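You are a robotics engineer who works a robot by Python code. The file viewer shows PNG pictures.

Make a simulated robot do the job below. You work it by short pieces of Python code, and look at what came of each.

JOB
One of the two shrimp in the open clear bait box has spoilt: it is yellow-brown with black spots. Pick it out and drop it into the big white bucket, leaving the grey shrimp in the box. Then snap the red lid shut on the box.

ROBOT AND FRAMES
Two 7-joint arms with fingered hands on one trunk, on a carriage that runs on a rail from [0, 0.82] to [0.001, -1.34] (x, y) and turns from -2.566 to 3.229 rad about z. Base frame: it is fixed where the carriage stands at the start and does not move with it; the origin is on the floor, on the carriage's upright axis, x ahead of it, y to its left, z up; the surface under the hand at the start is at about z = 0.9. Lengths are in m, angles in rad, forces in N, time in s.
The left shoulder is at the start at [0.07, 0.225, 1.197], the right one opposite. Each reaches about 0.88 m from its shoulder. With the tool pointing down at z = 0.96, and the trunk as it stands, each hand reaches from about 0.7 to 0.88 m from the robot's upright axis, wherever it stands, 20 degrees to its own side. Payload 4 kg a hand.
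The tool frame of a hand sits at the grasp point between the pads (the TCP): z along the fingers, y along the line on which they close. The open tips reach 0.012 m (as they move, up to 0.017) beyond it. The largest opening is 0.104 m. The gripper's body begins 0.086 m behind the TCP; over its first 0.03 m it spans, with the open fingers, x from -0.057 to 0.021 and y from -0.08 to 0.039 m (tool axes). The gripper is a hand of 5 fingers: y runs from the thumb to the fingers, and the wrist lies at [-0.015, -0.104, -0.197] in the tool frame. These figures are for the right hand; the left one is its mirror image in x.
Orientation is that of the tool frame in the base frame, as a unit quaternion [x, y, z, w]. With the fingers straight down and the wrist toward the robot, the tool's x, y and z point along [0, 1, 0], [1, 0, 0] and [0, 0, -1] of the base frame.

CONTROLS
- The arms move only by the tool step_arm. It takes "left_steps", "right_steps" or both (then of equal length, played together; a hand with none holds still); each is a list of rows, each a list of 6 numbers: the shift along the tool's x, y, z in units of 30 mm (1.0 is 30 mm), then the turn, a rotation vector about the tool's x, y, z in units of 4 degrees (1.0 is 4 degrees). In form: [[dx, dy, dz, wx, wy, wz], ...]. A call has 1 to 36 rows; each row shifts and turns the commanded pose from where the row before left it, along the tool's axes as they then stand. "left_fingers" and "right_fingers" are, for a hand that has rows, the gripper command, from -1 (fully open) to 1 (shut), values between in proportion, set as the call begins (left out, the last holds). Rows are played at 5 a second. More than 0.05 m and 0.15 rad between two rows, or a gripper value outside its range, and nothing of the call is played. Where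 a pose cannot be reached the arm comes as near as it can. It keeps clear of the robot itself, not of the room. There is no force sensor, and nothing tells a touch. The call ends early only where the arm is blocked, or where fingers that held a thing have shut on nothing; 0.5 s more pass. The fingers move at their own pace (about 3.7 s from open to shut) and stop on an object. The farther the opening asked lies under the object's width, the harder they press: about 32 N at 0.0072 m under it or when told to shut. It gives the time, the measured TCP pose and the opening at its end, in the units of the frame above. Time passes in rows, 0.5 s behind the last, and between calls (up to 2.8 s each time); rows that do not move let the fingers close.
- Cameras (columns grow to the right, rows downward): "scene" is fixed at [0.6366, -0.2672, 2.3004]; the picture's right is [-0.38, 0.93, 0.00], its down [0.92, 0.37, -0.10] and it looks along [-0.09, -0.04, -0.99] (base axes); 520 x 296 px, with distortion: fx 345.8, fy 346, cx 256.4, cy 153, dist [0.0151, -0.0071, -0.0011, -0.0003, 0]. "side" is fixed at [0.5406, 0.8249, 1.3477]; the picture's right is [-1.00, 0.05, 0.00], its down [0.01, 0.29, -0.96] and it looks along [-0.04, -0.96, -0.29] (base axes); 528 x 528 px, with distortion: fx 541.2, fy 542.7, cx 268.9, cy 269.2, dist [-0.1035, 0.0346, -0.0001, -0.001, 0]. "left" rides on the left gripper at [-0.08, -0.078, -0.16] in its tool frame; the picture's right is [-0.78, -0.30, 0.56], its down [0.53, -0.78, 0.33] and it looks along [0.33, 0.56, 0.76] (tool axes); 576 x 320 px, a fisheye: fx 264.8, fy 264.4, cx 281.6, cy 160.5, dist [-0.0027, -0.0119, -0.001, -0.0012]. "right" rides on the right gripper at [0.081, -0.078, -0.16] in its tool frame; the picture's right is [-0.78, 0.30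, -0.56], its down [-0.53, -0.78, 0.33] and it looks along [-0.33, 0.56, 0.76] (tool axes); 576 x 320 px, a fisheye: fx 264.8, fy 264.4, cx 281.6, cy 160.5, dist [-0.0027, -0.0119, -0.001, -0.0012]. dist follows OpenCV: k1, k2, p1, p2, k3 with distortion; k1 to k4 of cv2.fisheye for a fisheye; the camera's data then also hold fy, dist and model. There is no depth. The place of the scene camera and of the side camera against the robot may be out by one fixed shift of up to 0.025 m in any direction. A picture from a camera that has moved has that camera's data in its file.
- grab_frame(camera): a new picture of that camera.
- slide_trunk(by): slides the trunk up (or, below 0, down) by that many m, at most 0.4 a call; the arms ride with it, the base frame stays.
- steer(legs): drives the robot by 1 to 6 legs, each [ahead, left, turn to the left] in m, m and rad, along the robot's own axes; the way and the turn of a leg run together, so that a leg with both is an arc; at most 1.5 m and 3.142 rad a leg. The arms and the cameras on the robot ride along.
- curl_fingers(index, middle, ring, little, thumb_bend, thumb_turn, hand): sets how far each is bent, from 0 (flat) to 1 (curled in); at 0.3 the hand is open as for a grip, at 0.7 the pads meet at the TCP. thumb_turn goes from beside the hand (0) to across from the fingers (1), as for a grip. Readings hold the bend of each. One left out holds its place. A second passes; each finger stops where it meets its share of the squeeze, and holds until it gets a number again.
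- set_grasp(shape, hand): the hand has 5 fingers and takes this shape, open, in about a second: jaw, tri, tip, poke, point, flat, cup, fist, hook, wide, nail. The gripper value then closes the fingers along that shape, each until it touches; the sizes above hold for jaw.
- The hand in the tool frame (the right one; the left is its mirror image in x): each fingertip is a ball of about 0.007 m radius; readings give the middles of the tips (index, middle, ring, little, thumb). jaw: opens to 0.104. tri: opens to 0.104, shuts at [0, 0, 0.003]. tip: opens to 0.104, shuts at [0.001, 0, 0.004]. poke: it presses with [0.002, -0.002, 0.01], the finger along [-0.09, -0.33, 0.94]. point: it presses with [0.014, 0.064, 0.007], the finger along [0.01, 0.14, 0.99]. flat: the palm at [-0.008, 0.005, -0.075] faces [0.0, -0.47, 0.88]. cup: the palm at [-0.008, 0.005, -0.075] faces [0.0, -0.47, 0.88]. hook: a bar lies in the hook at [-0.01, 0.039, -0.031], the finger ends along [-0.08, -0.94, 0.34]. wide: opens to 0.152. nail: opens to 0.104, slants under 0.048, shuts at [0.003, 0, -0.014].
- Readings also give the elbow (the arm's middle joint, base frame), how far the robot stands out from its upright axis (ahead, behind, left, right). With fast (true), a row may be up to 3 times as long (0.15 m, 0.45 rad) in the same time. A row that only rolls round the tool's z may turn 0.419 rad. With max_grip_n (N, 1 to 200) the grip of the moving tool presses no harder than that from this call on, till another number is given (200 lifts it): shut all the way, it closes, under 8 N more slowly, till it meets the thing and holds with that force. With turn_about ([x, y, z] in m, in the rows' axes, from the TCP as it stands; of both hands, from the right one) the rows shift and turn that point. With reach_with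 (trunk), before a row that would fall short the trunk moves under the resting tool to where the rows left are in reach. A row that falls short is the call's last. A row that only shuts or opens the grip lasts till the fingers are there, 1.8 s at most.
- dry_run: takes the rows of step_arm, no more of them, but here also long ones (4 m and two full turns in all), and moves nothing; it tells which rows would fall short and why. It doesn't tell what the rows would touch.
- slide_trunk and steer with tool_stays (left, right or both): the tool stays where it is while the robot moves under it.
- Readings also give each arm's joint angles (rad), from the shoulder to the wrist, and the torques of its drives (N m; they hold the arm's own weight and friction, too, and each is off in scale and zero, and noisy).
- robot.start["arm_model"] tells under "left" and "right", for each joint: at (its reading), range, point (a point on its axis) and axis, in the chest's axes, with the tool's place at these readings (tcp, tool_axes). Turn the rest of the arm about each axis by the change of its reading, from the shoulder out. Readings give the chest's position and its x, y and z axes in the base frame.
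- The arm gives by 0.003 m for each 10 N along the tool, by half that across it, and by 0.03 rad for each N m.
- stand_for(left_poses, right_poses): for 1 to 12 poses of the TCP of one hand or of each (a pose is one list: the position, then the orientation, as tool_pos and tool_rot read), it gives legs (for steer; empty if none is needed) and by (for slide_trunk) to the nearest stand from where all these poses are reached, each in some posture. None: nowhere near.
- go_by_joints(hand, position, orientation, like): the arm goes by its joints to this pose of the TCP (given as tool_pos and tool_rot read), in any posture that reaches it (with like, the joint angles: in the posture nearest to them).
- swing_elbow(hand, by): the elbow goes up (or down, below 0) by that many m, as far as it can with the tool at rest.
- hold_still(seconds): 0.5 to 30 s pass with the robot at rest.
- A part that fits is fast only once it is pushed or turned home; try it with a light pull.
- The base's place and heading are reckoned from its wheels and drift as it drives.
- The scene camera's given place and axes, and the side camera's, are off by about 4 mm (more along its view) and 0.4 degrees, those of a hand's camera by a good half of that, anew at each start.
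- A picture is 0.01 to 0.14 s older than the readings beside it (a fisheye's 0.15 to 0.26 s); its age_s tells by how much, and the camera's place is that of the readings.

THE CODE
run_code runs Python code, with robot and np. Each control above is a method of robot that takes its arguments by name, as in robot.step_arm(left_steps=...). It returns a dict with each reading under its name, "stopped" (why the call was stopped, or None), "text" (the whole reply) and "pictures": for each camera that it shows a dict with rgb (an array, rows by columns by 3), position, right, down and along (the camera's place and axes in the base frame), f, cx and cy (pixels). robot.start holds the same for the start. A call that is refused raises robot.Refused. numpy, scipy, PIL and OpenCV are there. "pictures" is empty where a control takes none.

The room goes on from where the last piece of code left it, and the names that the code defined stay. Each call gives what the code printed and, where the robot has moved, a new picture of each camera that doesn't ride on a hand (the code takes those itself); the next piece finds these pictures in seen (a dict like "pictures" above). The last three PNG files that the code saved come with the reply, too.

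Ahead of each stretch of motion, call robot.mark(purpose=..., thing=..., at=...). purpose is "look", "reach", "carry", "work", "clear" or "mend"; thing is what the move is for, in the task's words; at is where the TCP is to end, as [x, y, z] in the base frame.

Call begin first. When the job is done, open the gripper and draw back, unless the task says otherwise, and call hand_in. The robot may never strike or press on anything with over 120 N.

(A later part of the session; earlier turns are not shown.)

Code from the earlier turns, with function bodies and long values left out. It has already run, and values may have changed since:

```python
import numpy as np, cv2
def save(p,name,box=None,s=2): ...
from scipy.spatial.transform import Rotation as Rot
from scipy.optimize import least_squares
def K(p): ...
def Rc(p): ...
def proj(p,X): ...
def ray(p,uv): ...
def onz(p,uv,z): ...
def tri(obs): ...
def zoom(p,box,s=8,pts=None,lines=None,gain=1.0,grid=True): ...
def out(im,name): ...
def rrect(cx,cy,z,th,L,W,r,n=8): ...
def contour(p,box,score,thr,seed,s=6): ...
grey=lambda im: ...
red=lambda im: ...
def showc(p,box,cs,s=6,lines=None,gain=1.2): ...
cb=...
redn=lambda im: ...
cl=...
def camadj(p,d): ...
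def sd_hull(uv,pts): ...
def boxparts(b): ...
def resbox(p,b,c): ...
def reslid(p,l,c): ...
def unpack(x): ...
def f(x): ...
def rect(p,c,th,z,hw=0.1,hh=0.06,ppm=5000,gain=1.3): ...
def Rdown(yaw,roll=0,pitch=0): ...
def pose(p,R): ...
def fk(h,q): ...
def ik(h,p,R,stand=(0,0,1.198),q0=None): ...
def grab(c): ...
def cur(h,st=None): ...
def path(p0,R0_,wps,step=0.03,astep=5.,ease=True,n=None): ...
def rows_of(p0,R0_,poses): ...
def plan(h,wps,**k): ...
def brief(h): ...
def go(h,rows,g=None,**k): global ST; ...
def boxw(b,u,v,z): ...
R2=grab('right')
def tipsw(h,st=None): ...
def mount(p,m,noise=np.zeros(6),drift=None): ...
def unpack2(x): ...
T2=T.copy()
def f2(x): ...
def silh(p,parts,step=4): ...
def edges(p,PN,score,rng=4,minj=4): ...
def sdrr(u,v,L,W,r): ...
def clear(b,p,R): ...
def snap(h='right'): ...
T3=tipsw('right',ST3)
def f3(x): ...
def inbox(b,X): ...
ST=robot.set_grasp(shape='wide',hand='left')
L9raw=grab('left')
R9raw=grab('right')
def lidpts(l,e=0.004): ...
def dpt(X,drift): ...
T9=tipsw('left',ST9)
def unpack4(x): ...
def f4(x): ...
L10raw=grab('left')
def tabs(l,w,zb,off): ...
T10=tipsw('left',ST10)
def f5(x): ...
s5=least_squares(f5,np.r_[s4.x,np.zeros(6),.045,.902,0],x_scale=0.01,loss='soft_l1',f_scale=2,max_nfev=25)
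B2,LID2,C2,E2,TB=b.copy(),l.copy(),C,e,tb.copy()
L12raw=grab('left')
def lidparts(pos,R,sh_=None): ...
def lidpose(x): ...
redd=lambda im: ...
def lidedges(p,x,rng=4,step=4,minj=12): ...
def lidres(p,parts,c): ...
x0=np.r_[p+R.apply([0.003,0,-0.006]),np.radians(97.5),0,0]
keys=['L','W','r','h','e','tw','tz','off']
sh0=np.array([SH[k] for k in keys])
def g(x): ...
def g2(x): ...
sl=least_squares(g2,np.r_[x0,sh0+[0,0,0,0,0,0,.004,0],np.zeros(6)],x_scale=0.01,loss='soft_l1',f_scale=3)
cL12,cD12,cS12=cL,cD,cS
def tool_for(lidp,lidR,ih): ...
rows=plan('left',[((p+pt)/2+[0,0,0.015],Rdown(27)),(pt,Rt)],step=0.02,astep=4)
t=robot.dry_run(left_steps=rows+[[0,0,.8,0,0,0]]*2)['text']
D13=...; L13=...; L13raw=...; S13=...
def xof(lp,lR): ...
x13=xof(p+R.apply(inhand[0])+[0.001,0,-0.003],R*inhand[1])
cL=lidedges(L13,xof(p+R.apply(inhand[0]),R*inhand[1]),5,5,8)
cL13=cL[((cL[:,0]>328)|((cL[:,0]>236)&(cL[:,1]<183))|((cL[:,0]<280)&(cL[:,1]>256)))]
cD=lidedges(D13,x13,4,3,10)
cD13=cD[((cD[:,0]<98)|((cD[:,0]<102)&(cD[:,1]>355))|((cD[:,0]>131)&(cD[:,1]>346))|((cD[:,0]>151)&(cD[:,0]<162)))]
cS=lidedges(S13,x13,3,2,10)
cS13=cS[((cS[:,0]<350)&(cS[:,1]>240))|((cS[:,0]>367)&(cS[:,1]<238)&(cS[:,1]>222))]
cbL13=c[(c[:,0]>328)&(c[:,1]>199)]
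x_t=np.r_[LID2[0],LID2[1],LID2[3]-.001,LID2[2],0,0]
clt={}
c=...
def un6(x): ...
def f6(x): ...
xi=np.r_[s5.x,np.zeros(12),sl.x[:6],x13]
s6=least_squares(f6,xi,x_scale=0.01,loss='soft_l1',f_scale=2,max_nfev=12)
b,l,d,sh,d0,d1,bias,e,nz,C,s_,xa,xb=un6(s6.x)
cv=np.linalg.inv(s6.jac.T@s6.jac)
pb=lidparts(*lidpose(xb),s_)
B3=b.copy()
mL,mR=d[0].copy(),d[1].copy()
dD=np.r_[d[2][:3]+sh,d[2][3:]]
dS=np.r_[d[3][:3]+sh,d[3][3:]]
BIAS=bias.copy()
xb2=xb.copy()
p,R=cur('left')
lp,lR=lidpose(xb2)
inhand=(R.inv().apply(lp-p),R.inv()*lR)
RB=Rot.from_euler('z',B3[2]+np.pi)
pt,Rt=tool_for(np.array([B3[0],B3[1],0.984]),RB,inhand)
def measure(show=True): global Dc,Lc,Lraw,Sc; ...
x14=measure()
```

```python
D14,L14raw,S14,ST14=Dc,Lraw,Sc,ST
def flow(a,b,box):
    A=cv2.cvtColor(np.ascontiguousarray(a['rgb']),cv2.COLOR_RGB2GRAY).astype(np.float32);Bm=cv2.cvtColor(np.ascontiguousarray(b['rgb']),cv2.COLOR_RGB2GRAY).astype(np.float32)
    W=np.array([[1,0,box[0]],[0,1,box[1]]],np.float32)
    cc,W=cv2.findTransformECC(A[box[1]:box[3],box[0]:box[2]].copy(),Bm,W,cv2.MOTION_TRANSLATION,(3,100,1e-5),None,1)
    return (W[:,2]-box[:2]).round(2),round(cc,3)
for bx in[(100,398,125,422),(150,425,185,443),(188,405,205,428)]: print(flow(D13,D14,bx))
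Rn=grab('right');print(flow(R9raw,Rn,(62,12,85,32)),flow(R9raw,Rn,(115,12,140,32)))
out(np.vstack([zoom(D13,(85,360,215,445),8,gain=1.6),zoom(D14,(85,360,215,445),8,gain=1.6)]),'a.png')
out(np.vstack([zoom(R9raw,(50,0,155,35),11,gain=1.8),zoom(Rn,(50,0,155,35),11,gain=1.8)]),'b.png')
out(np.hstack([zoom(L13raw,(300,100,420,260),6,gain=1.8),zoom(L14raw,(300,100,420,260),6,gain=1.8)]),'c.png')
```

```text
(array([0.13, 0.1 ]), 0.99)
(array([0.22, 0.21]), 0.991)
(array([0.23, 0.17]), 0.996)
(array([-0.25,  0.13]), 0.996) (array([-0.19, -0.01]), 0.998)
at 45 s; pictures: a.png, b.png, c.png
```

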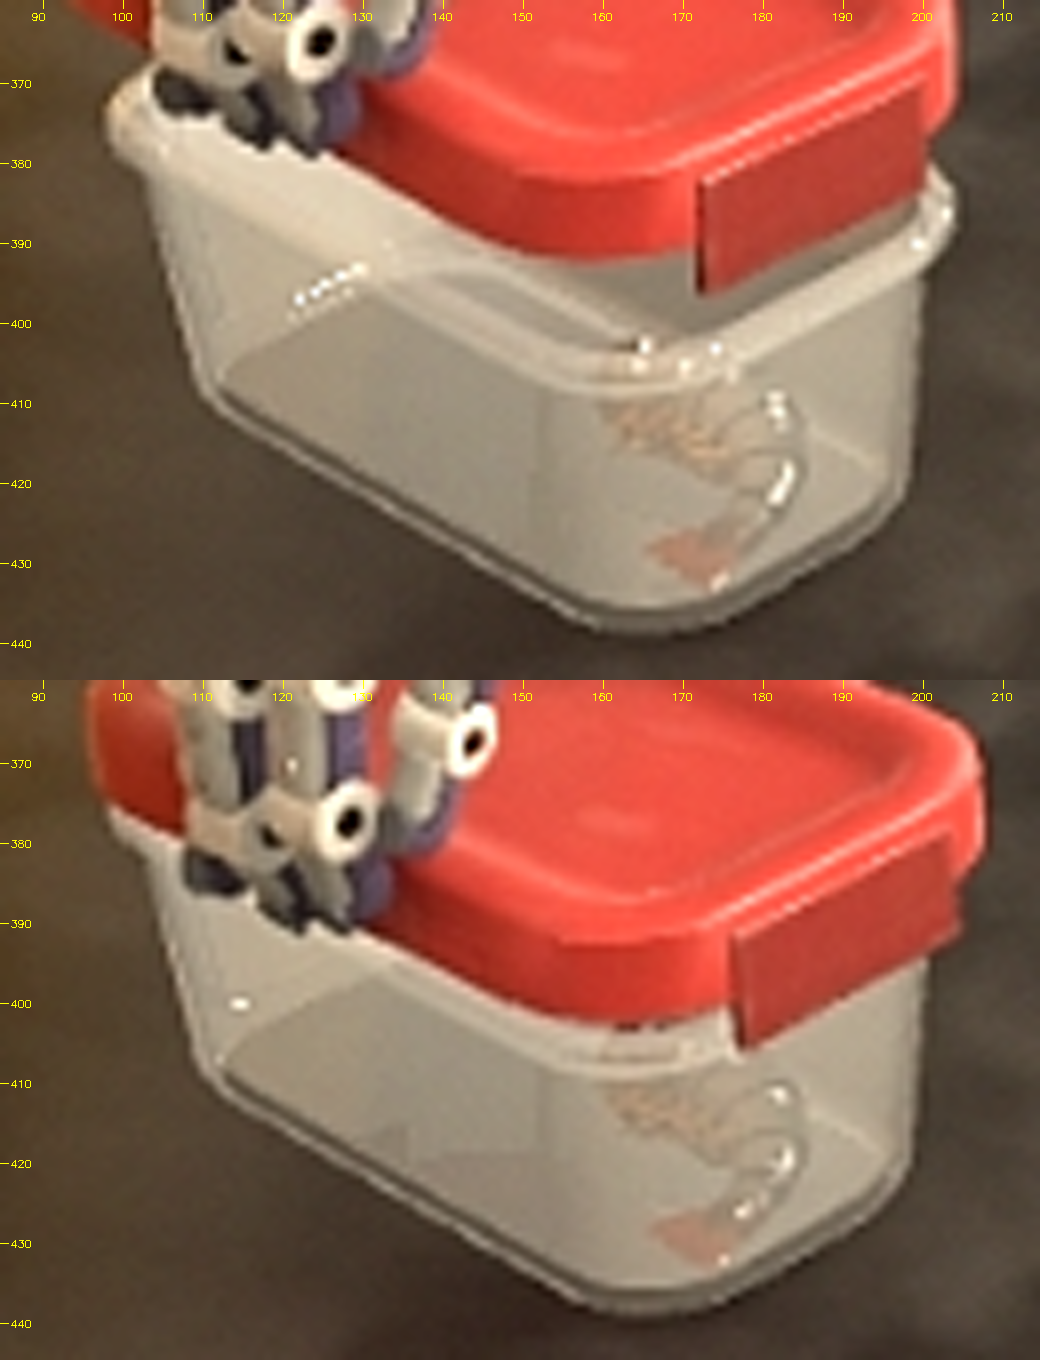

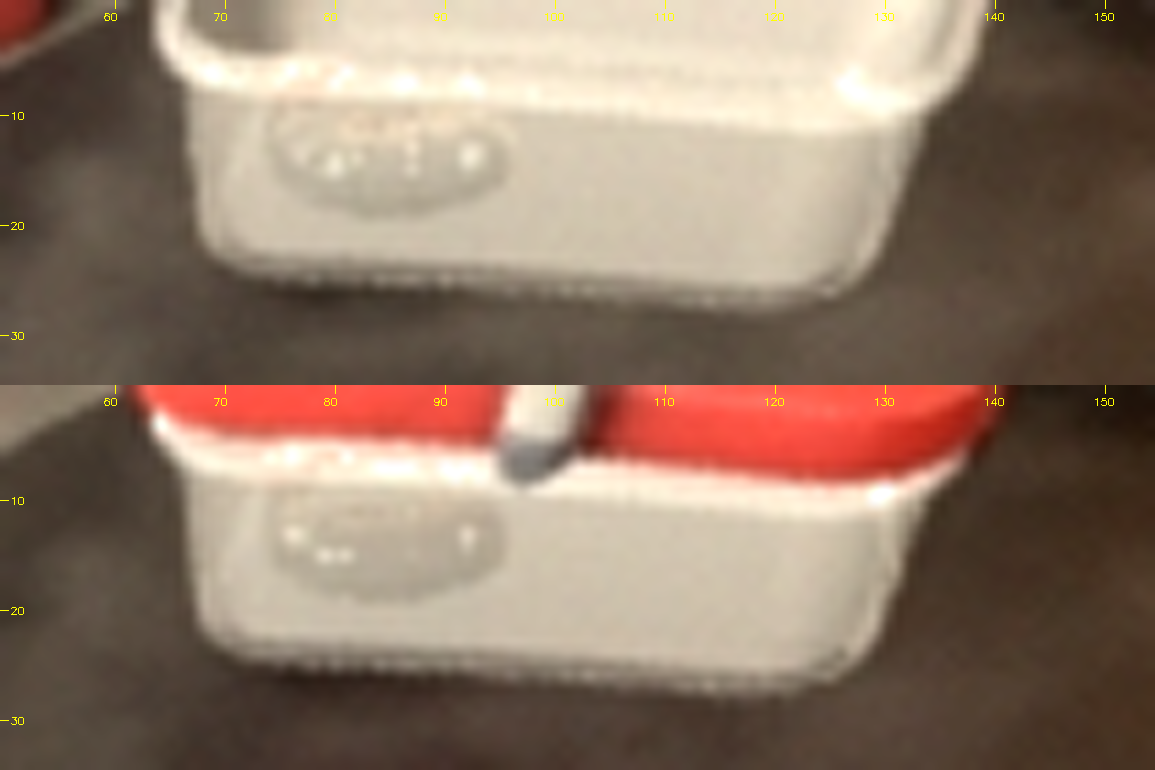

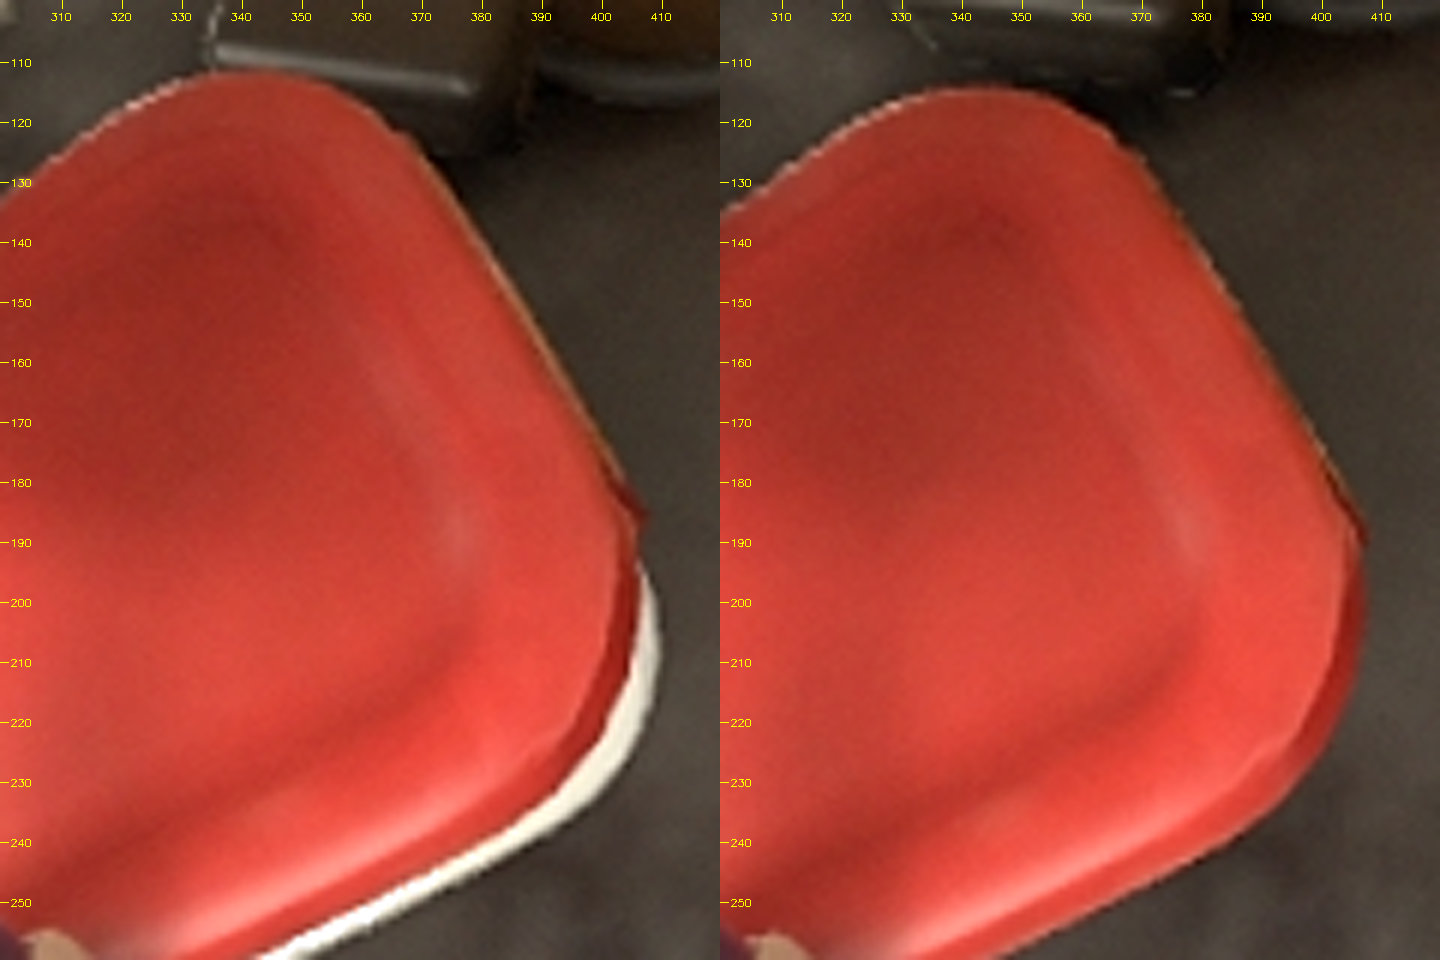

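```python
B3[:2]+=[-0.0002,0.0003]
p,R=cur('left');xm=x14.copy();xm[4:]*=0.6;lp,lR=lidpose(xm);inhand=(R.inv().apply(lp-p),R.inv()*lR)
pt,Rt=tool_for(np.array([B3[0],B3[1],0.9775]),RB,inhand);print(pt-p)
go('left',rows_of(p,R,[(pt+[0,0,0.0055],Rt),(pt+[0,0,0.004],Rt),(pt+[0,0,0.002],Rt),(pt,Rt)]))
x15=measure();D15=Dc
for bx in[(100,398,125,422),(150,425,185,443),(188,405,205,428)]: print(flow(D13,Dc,bx))
Rn=grab('right');out(zoom(Rn,(50,0,155,35),11,gain=1.5),'c.png')
```

```text
[ 0.0018  0.0001 -0.0061]
left t 45.8 stopped None pos [0.7007 0.1237 0.972 ] yaw 48.2 z [-0.0252  0.0182 -0.9995] w 0.0969 
 tips [[-0.0064, 0.054, 0.0042], [0.0108, 0.0528, 0.0043], [0.0274, 0.0524, 0.0002], [0.0431, 0.0478, -0.0149], [0.0001, -0.058, 0.0021]] bend [0.33, 0.36, 0.36, 0.39, 0.32, 0.98] 
 q [1.41, 0.62, -1.381, 1.264, -2.367, 1.578, -1.703] tq [22.51, 2.05, 7.78, -0.11, -0.71, 0.05, 0.09] elbow [0.3525, 0.2241, 1.157] chest [-0.0004, -0.1826, 1.1987]
lid in box [[-0.0006  0.      0.977 ]] dyaw -0.13 tilt [ 0.43 -1.6 ] cam [ 0.0002  0.0014 -0.0017  0.0016 -0.0092  0.0034] rms 0.64
(array([ 0.27, -0.01]), 0.981)
(array([0.3 , 0.23]), 0.99)
(array([0.33, 0.2 ]), 0.995)
at 46 s; pictures: scene, side, a.png, b.png, c.png
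```

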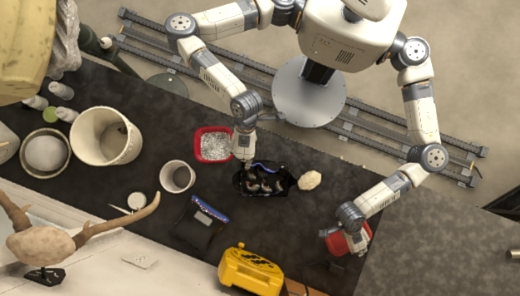

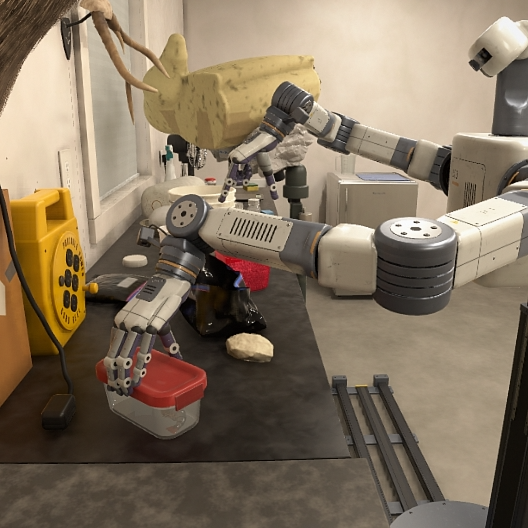

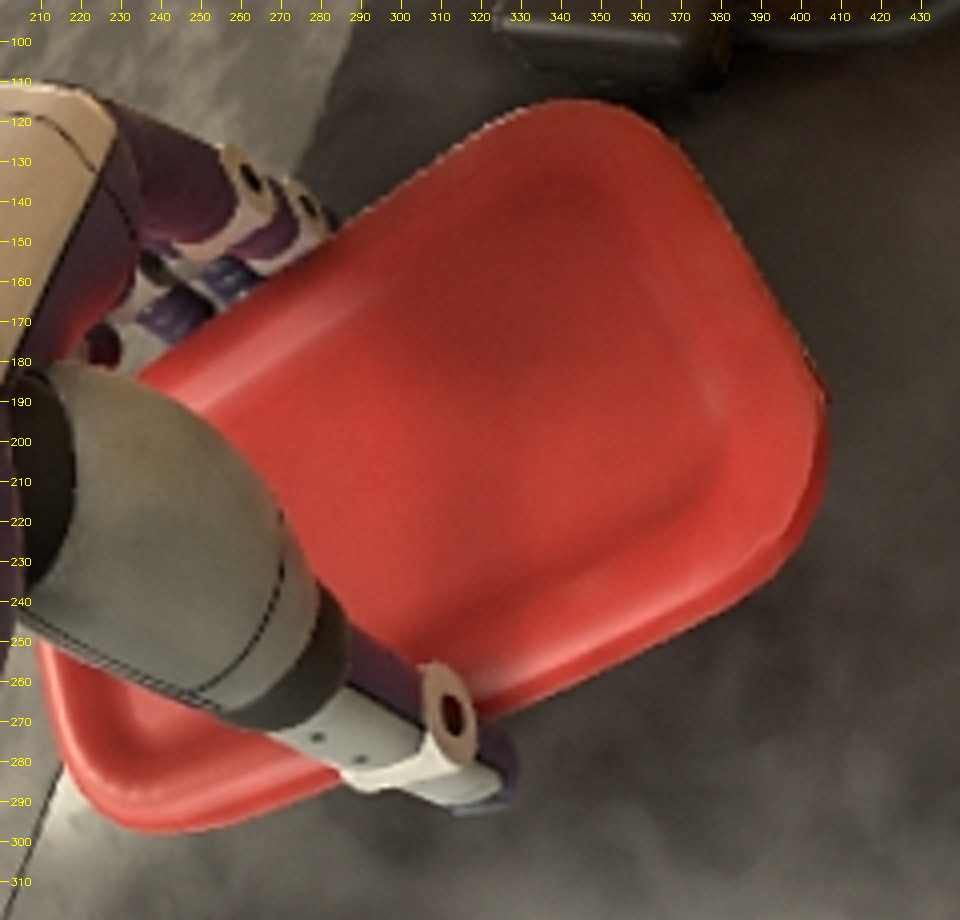

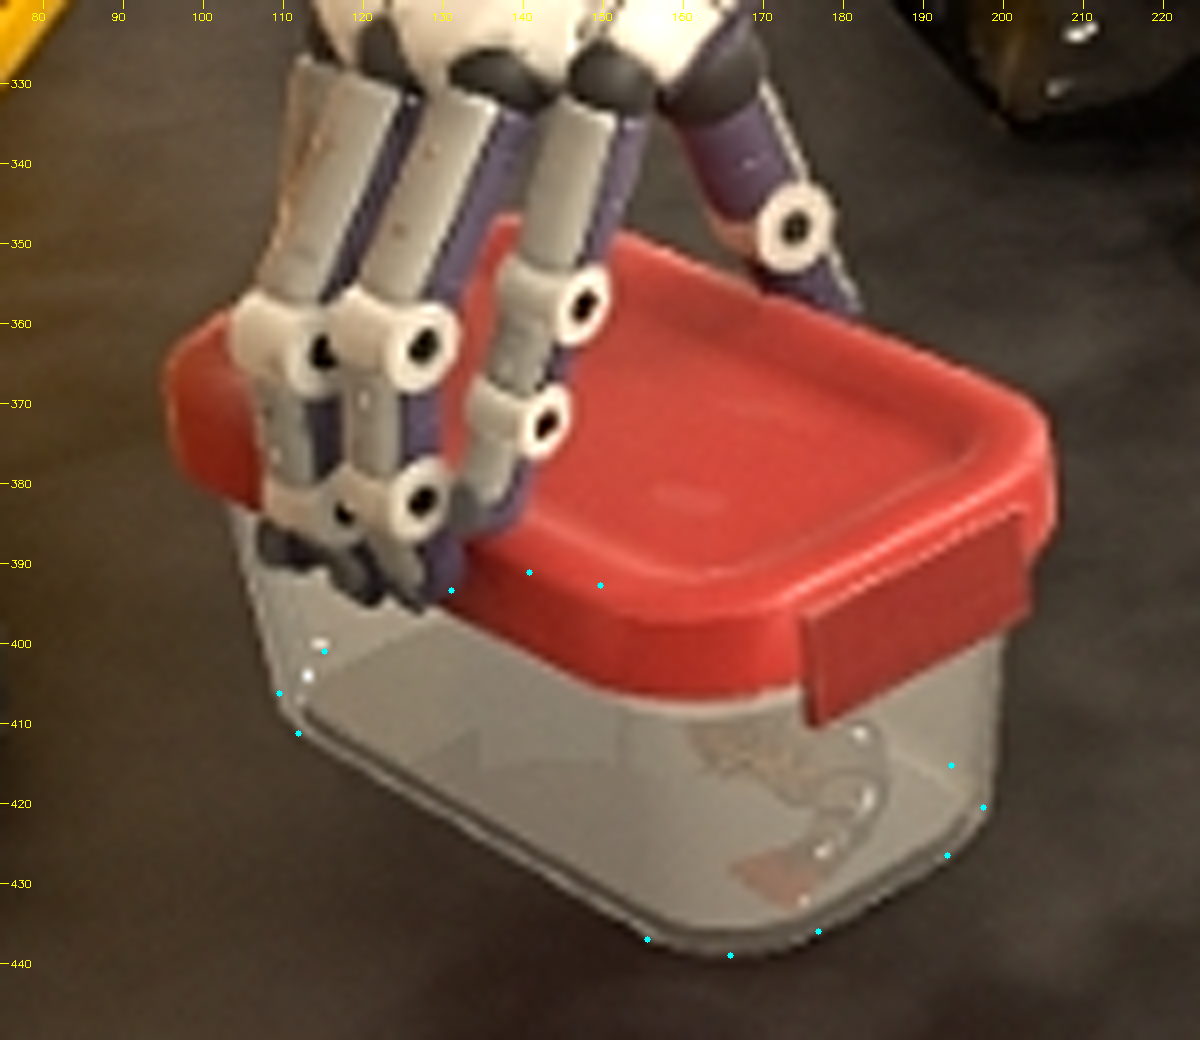

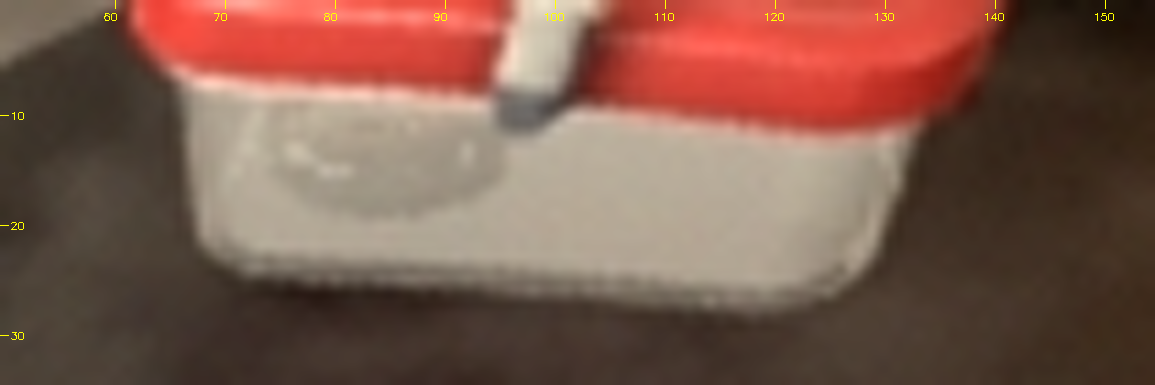

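```python
p,R=cur('left');xm=x15.copy();xm[4:]*=0.75;lp,lR=lidpose(xm);inhand=(R.inv().apply(lp-p),R.inv()*lR)
pt,Rt=tool_for(np.array([B3[0],B3[1],0.969]),RB,inhand);print(pt-p)
go('left',rows_of(p,R,[(pt+[0,0,0.0065],Rt),(pt+[0,0,0.0045],Rt),(pt+[0,0,0.002],Rt),(pt,Rt)]))
x16=measure();D16=Dc
for bx in[(100,400,125,422),(150,425,185,443),(188,410,205,428)]: print(flow(D13,Dc,bx))
Rn=grab('right');out(zoom(Rn,(50,0,155,35),11,gain=1.5),'c.png')
```

```text
[ 0.0005 -0.0004 -0.0079]
left t 47.0 stopped None pos [0.7007 0.1227 0.9653] yaw 48.3 z [-0.002   0.0115 -0.9999] w 0.1007 
 tips [[-0.0064, 0.054, 0.0042], [0.0108, 0.0528, 0.0043], [0.0274, 0.0524, 0.0002], [0.0431, 0.0478, -0.0149], [0.0001, -0.058, 0.0021]] bend [0.33, 0.36, 0.36, 0.39, 0.33, 0.98] 
 q [1.395, 0.63, -1.381, 1.281, -2.382, 1.553, -1.674] tq [21.37, 1.4, 7.48, 0.04, -0.44, 0.05, 0.08] elbow [0.3541, 0.2264, 1.1513] chest [-0.0008, -0.1825, 1.1988]
lid in box [[ 0.0005 -0.0004  0.9697]] dyaw -0.19 tilt [ 0.07 -0.29] cam [-0.      0.0012 -0.0013  0.0011 -0.0098  0.0041] rms 0.64
(array([ 0.16, -0.2 ]), 0.992)
(array([-0.26, -0.07]), 0.992)
(array([-0.22, -0.01]), 0.996)
at 47 s; pictures: scene, side, a.png, b.png, c.png
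```

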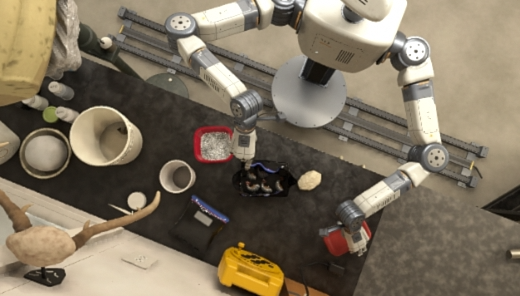

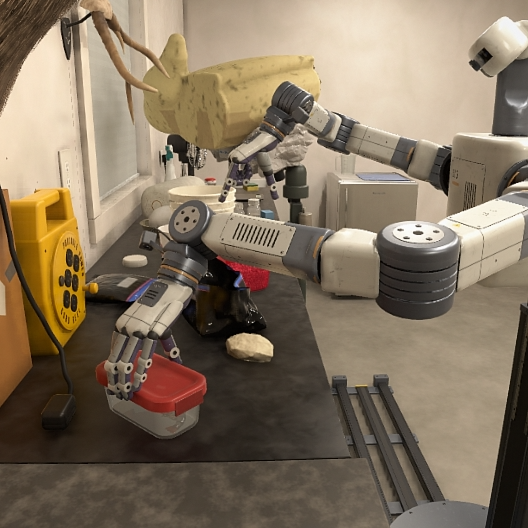

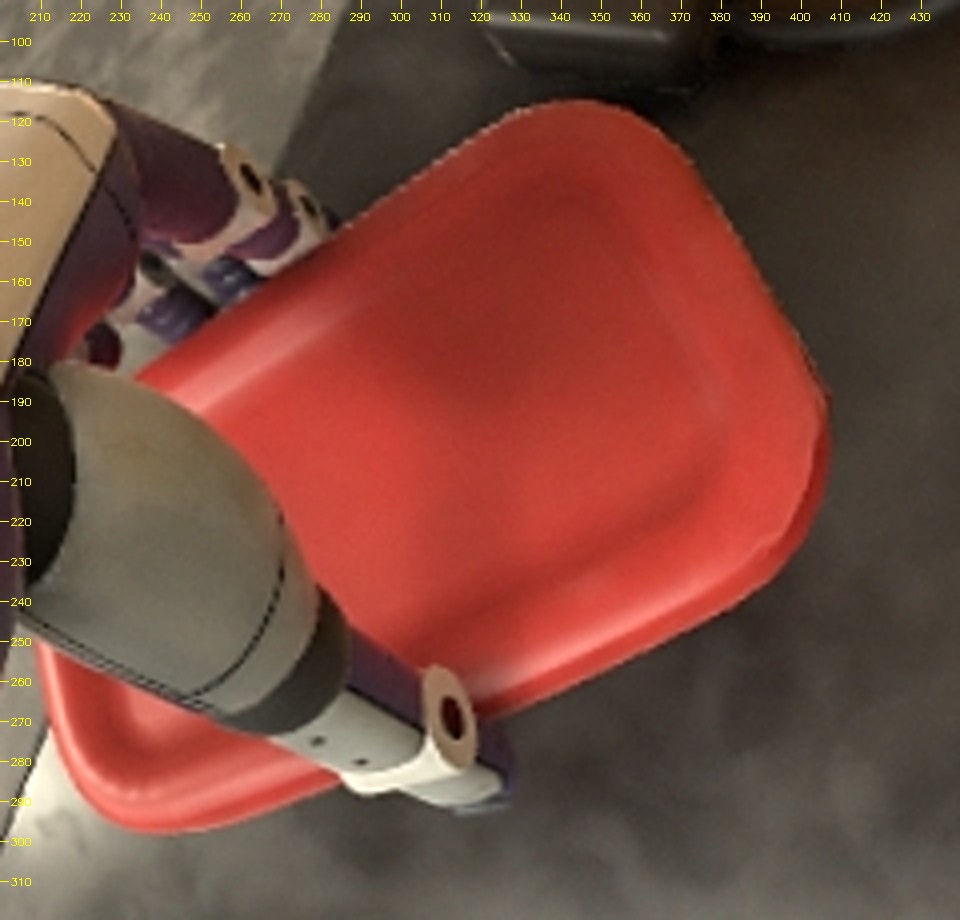

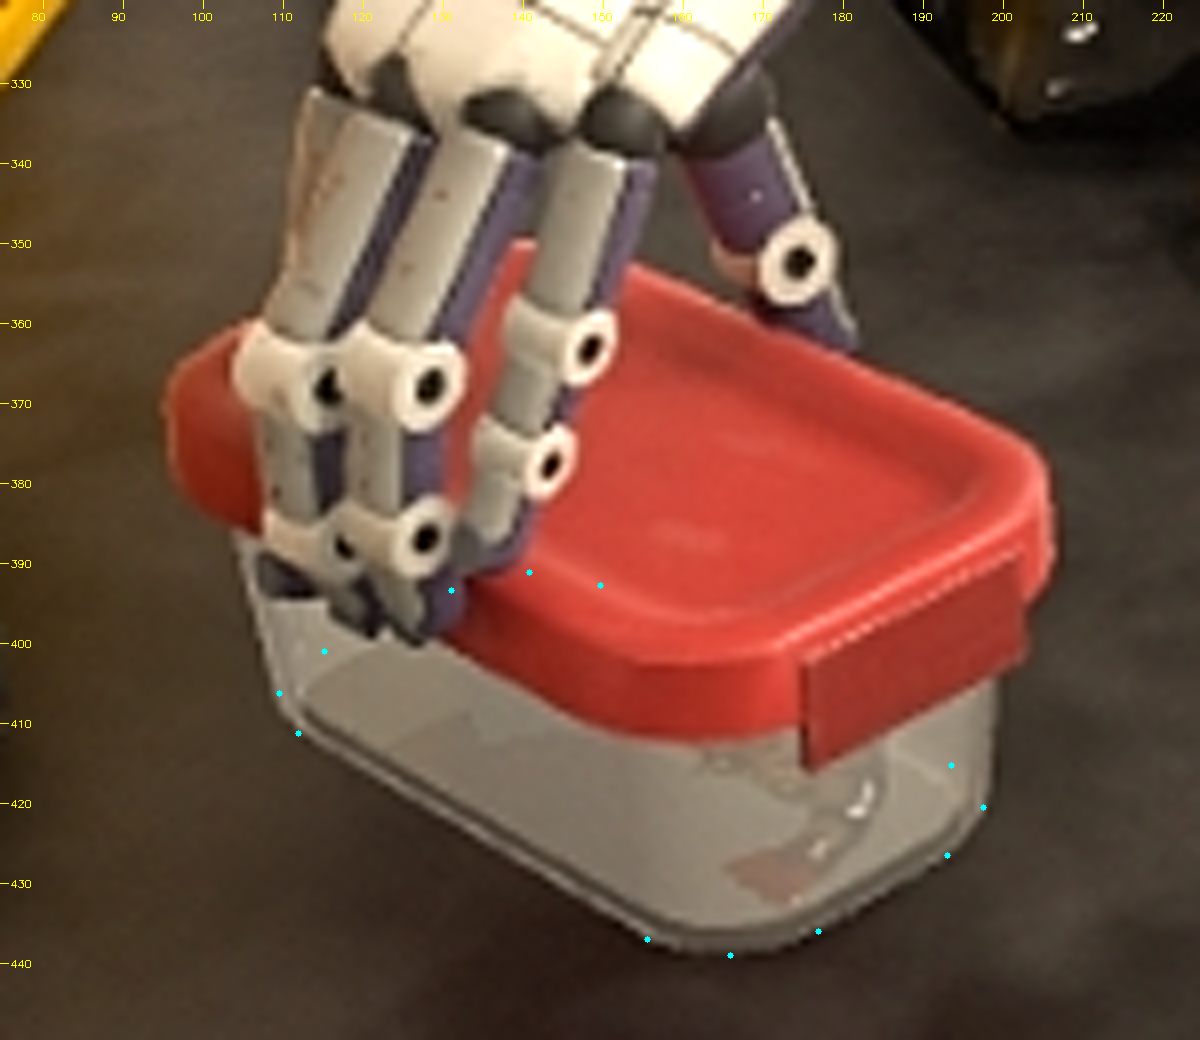

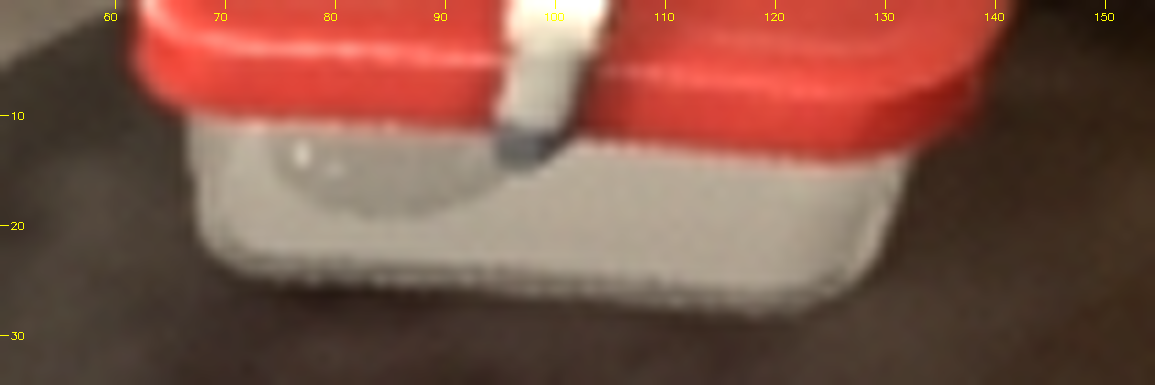

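```python
robot.mark(purpose='work',thing='red lid: press it shut on the box',at=[0.7007,0.1227,0.956])
go('left',[[0,0,0.05,0,0,0]]*4,g=1,max_grip_n=32)
x17=measure();D17=Dc
for bx in[(100,402,125,422),(150,425,185,443),(188,412,205,428)]: print(flow(D13,Dc,bx))
Rn=grab('right');out(zoom(Rn,(50,0,155,35),11,gain=1.5),'c.png')
```

```text
left t 48.3 stopped None pos [0.7017 0.1224 0.963 ] yaw 48.3 z [-0.0002  0.0108 -0.9999] w 0.0995 
 tips [[-0.0042, 0.053, 0.005], [0.0108, 0.0528, 0.0043], [0.0274, 0.0524, 0.0002], [0.0431, 0.0478, -0.0149], [0.0004, -0.0575, 0.0011]] bend [0.34, 0.36, 0.36, 0.39, 0.33, 0.98] 
 q [1.393, 0.63, -1.381, 1.279, -2.382, 1.548, -1.674] tq [17.87, 2.45, 5.53, -0.06, 0.27, 0.22, 0.06] elbow [0.3541, 0.2264, 1.1513] chest [-0.0007, -0.1824, 1.198]
lid in box [[ 0.0002 -0.0001  0.9699]] dyaw -0.27 tilt [-0.03 -0.27] cam [ 0.0002 -0.0001 -0.0013 -0.0008 -0.008   0.0039] rms 0.65
(array([ 0.02, -0.34]), 0.992)
(array([-0.26, -0.09]), 0.992)
(array([-0.21, -0.11]), 0.997)
at 48 s; pictures: scene, side, a.png, b.png, c.png
```

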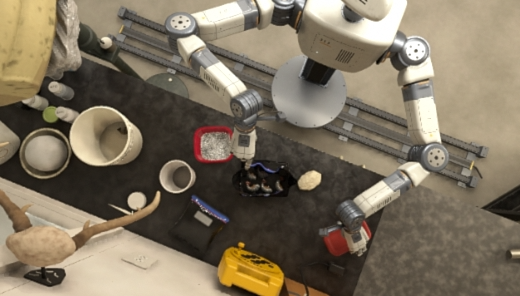

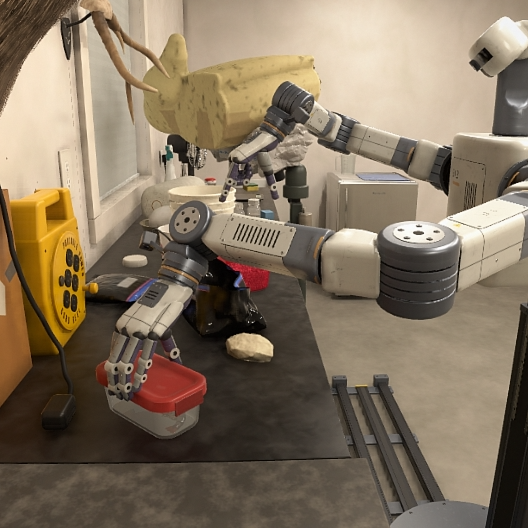

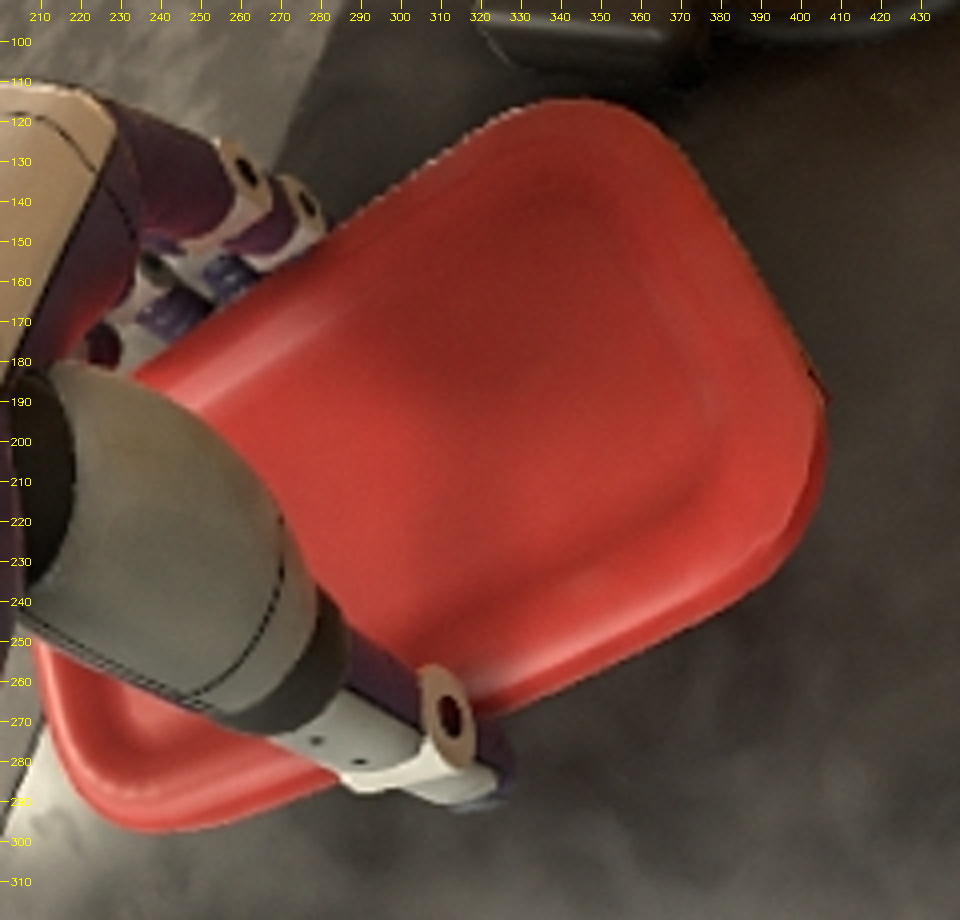

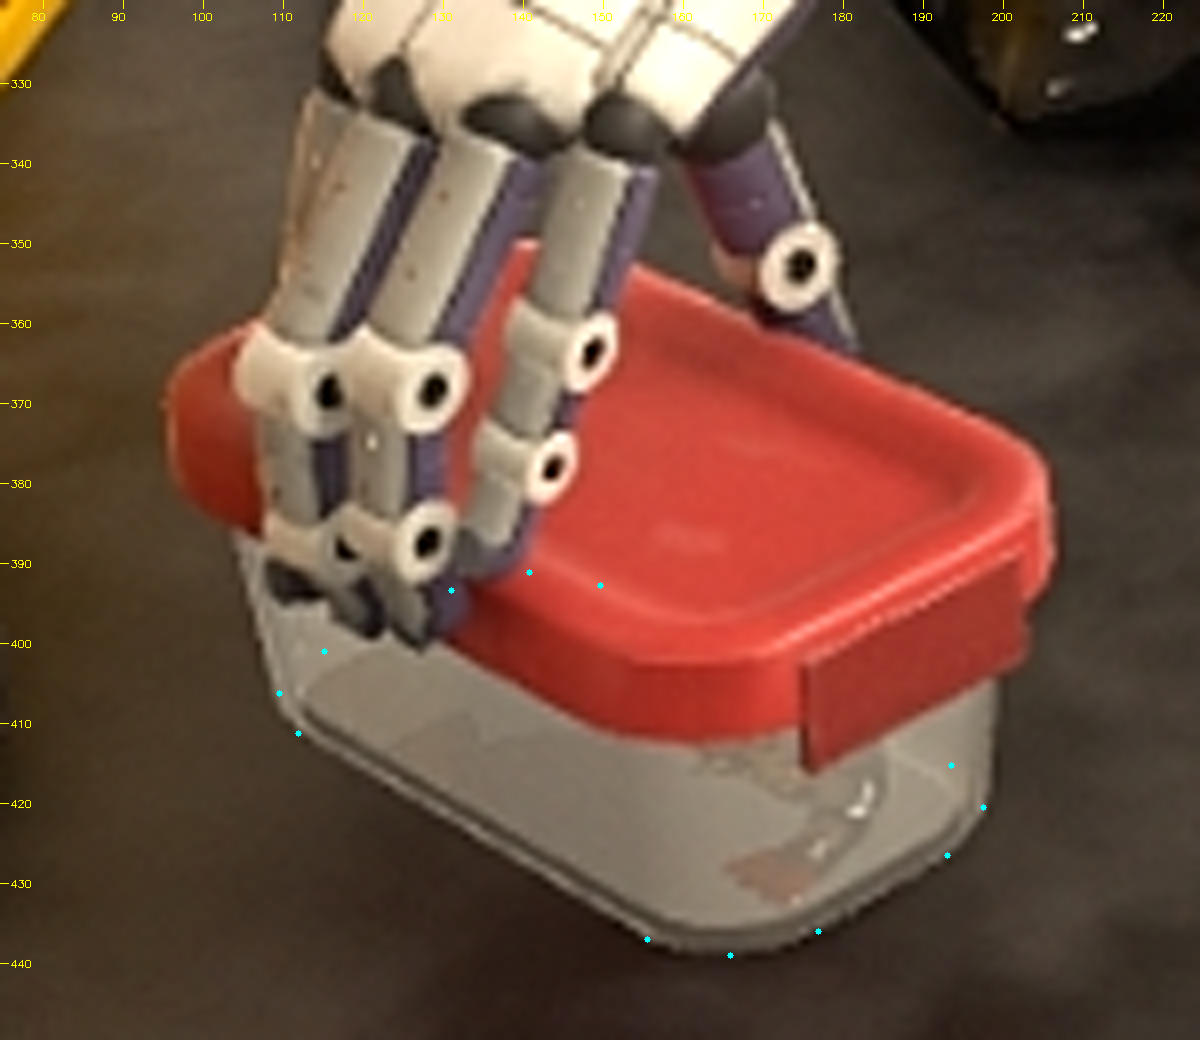

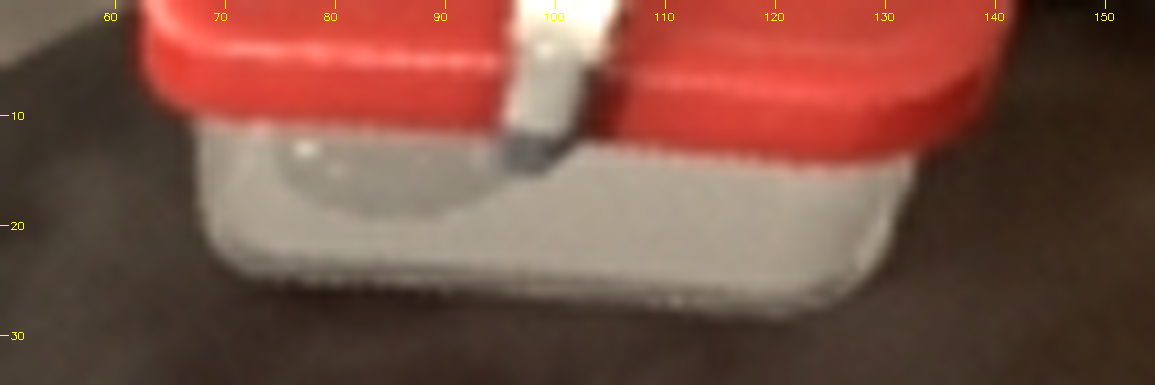

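```python
def force(tq0=np.array([22.5,2.1,7.7,-0.1,-0.71,0.08,0.07])):
    q=np.array(ST['left_joint angles']);J=np.array([(fk('left',q+1e-4*np.eye(7)[i])[0]-fk('left',q)[0])/1e-4 for i in range(7)])
    return np.linalg.lstsq(J,np.array(ST['left_joint torques'])-tq0,rcond=None)[0]
print(force())
go('left',[[0,0,0.07,0,0,0]]*4)
print(force())
x18=measure();D18=Dc
print('lid',flow(D17,Dc,(165,385,212,420)),flow(D17,Dc,(90,358,104,388)))
Rn=grab('right');out(zoom(Rn,(50,0,155,35),11,gain=1.5),'c.png')
```

```text
[-1.9152  0.0336 -6.4959]
left t 49.4 stopped None pos [0.7011 0.1224 0.9619] yaw 48.2 z [ 0.0069  0.0124 -0.9999] w 0.0995 
 tips [[-0.0048, 0.0528, 0.0041], [0.0114, 0.0524, 0.0039], [0.0274, 0.0524, 0.0002], [0.0431, 0.0478, -0.0149], [0.0004, -0.0575, 0.0011]] bend [0.34, 0.36, 0.36, 0.39, 0.33, 0.98] 
 q [1.386, 0.628, -1.384, 1.276, -2.388, 1.538, -1.669] tq [10.67, 0.91, 2.24, -0.83, 1.34, 0.15, -0.05] elbow [0.3544, 0.2282, 1.1522] chest [-0.0028, -0.1828, 1.1973]
[  0.9196  -1.2868 -18.9089]
lid in box [[-0.0001 -0.0003  0.9686]] dyaw -0.24 tilt [-0.14 -0.31] cam [ 0.0004  0.0004 -0.0006  0.0011 -0.0077  0.0034] rms 0.59
lid (array([0.11, 0.75]), 0.989) (array([0.24, 0.61]), 0.944)
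at 49 s; pictures: scene, side, a.png, b.png, c.png
```

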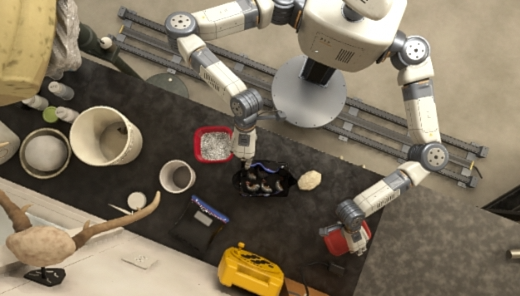

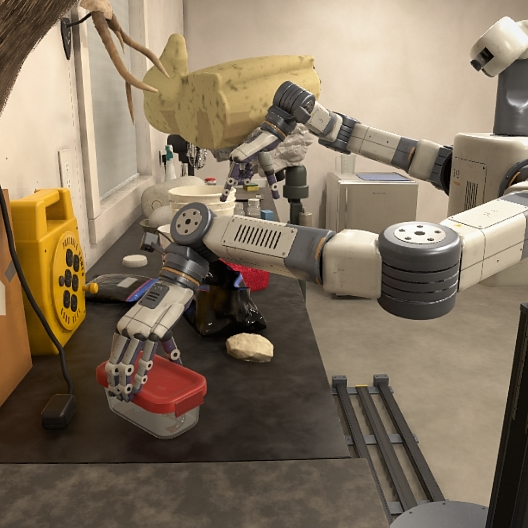

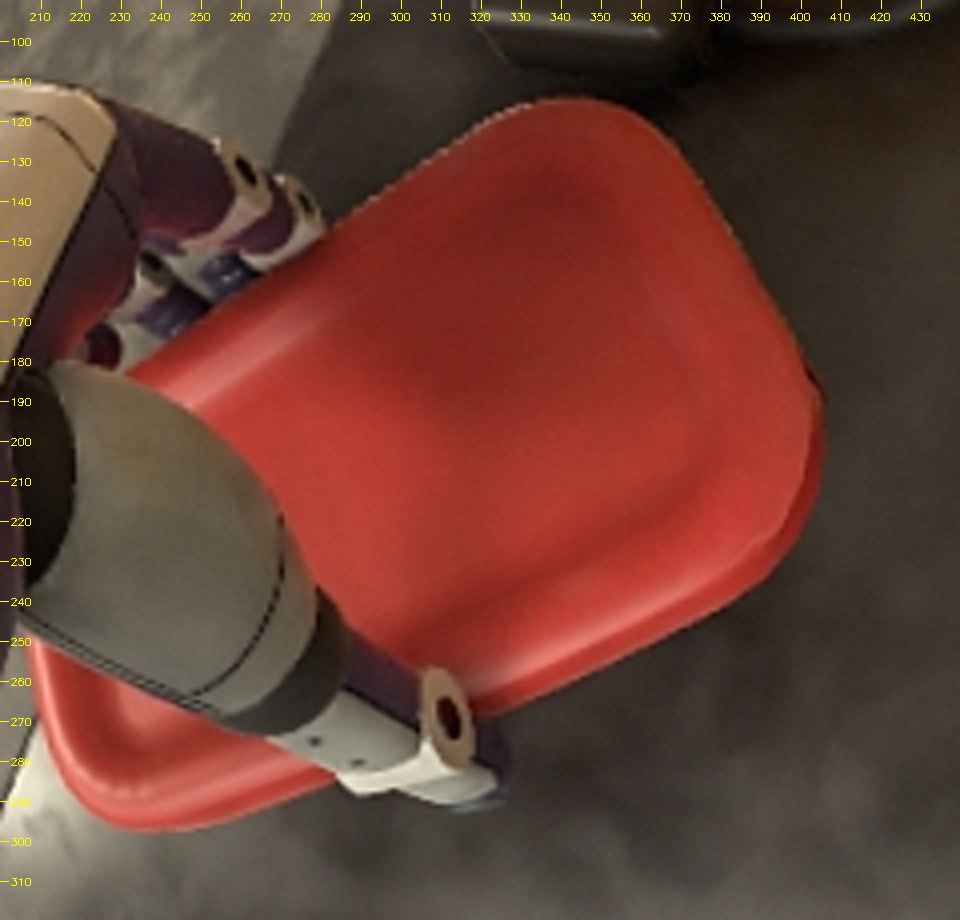

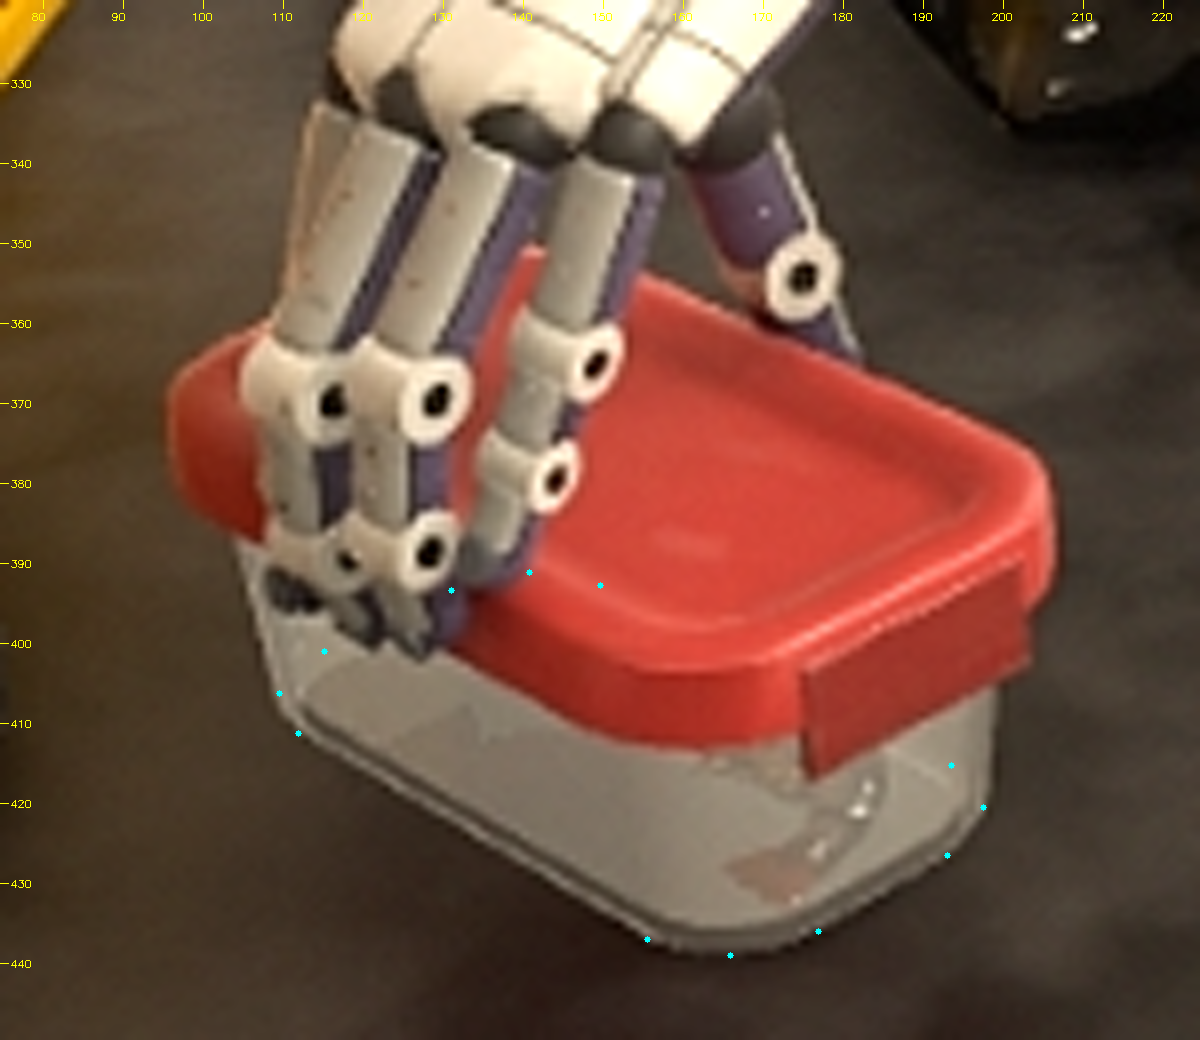

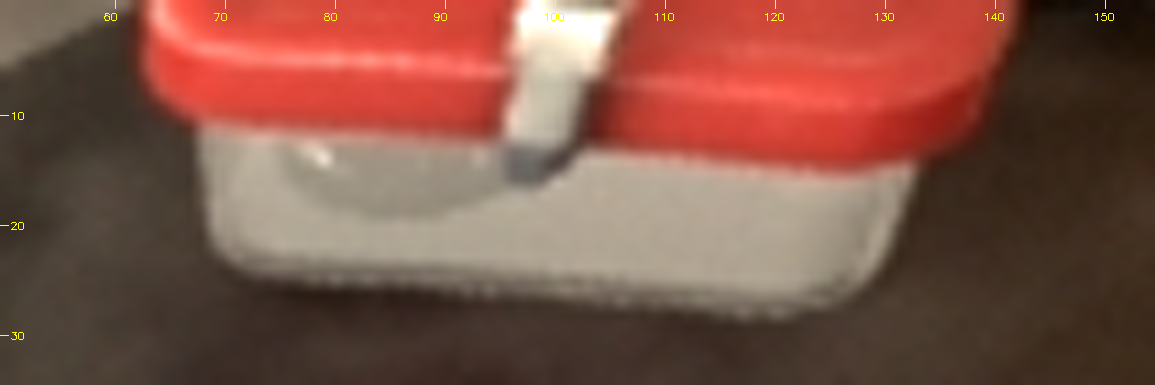

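```python
go('left',[[0,0,0.07,0,0,0]]*4)
print(force())
x19=measure();D19=Dc
print('lid',flow(D17,Dc,(165,385,212,420)),flow(D17,Dc,(90,358,104,388)),'box',flow(D17,Dc,(150,428,185,443)))
Rn=grab('right');out(zoom(Rn,(50,0,155,35),11,gain=1.5),'c.png')
```

```text
left t 50.4 stopped None pos [0.7013 0.1228 0.9593] yaw 48.2 z [ 0.0136  0.0076 -0.9999] w 0.0991 
 tips [[-0.0062, 0.0541, 0.0039], [0.0118, 0.0532, 0.0039], [0.0279, 0.0529, -0.0002], [0.0431, 0.0478, -0.0149], [0.0012, -0.0561, 0.0028]] bend [0.33, 0.35, 0.35, 0.39, 0.33, 0.98] 
 q [1.382, 0.628, -1.384, 1.274, -2.391, 1.531, -1.665] tq [4.57, 1.6, -0.72, -0.96, 2.12, 0.13, -0.02] elbow [0.3519, 0.2274, 1.1484] chest [-0.0044, -0.1831, 1.198]
[  0.1405  -0.6935 -28.017 ]
lid in box [[ 0.     -0.0002  0.9685]] dyaw -0.25 tilt [-0.09 -0.29] cam [ 0.0004  0.0006 -0.0014  0.001  -0.0082  0.0036] rms 0.6
lid (array([-0.02,  0.75]), 0.99) (array([0.15, 0.64]), 0.96) box (array([-0.05,  0.01]), 0.998)
at 50 s; pictures: scene, side, a.png, b.png, c.png
```

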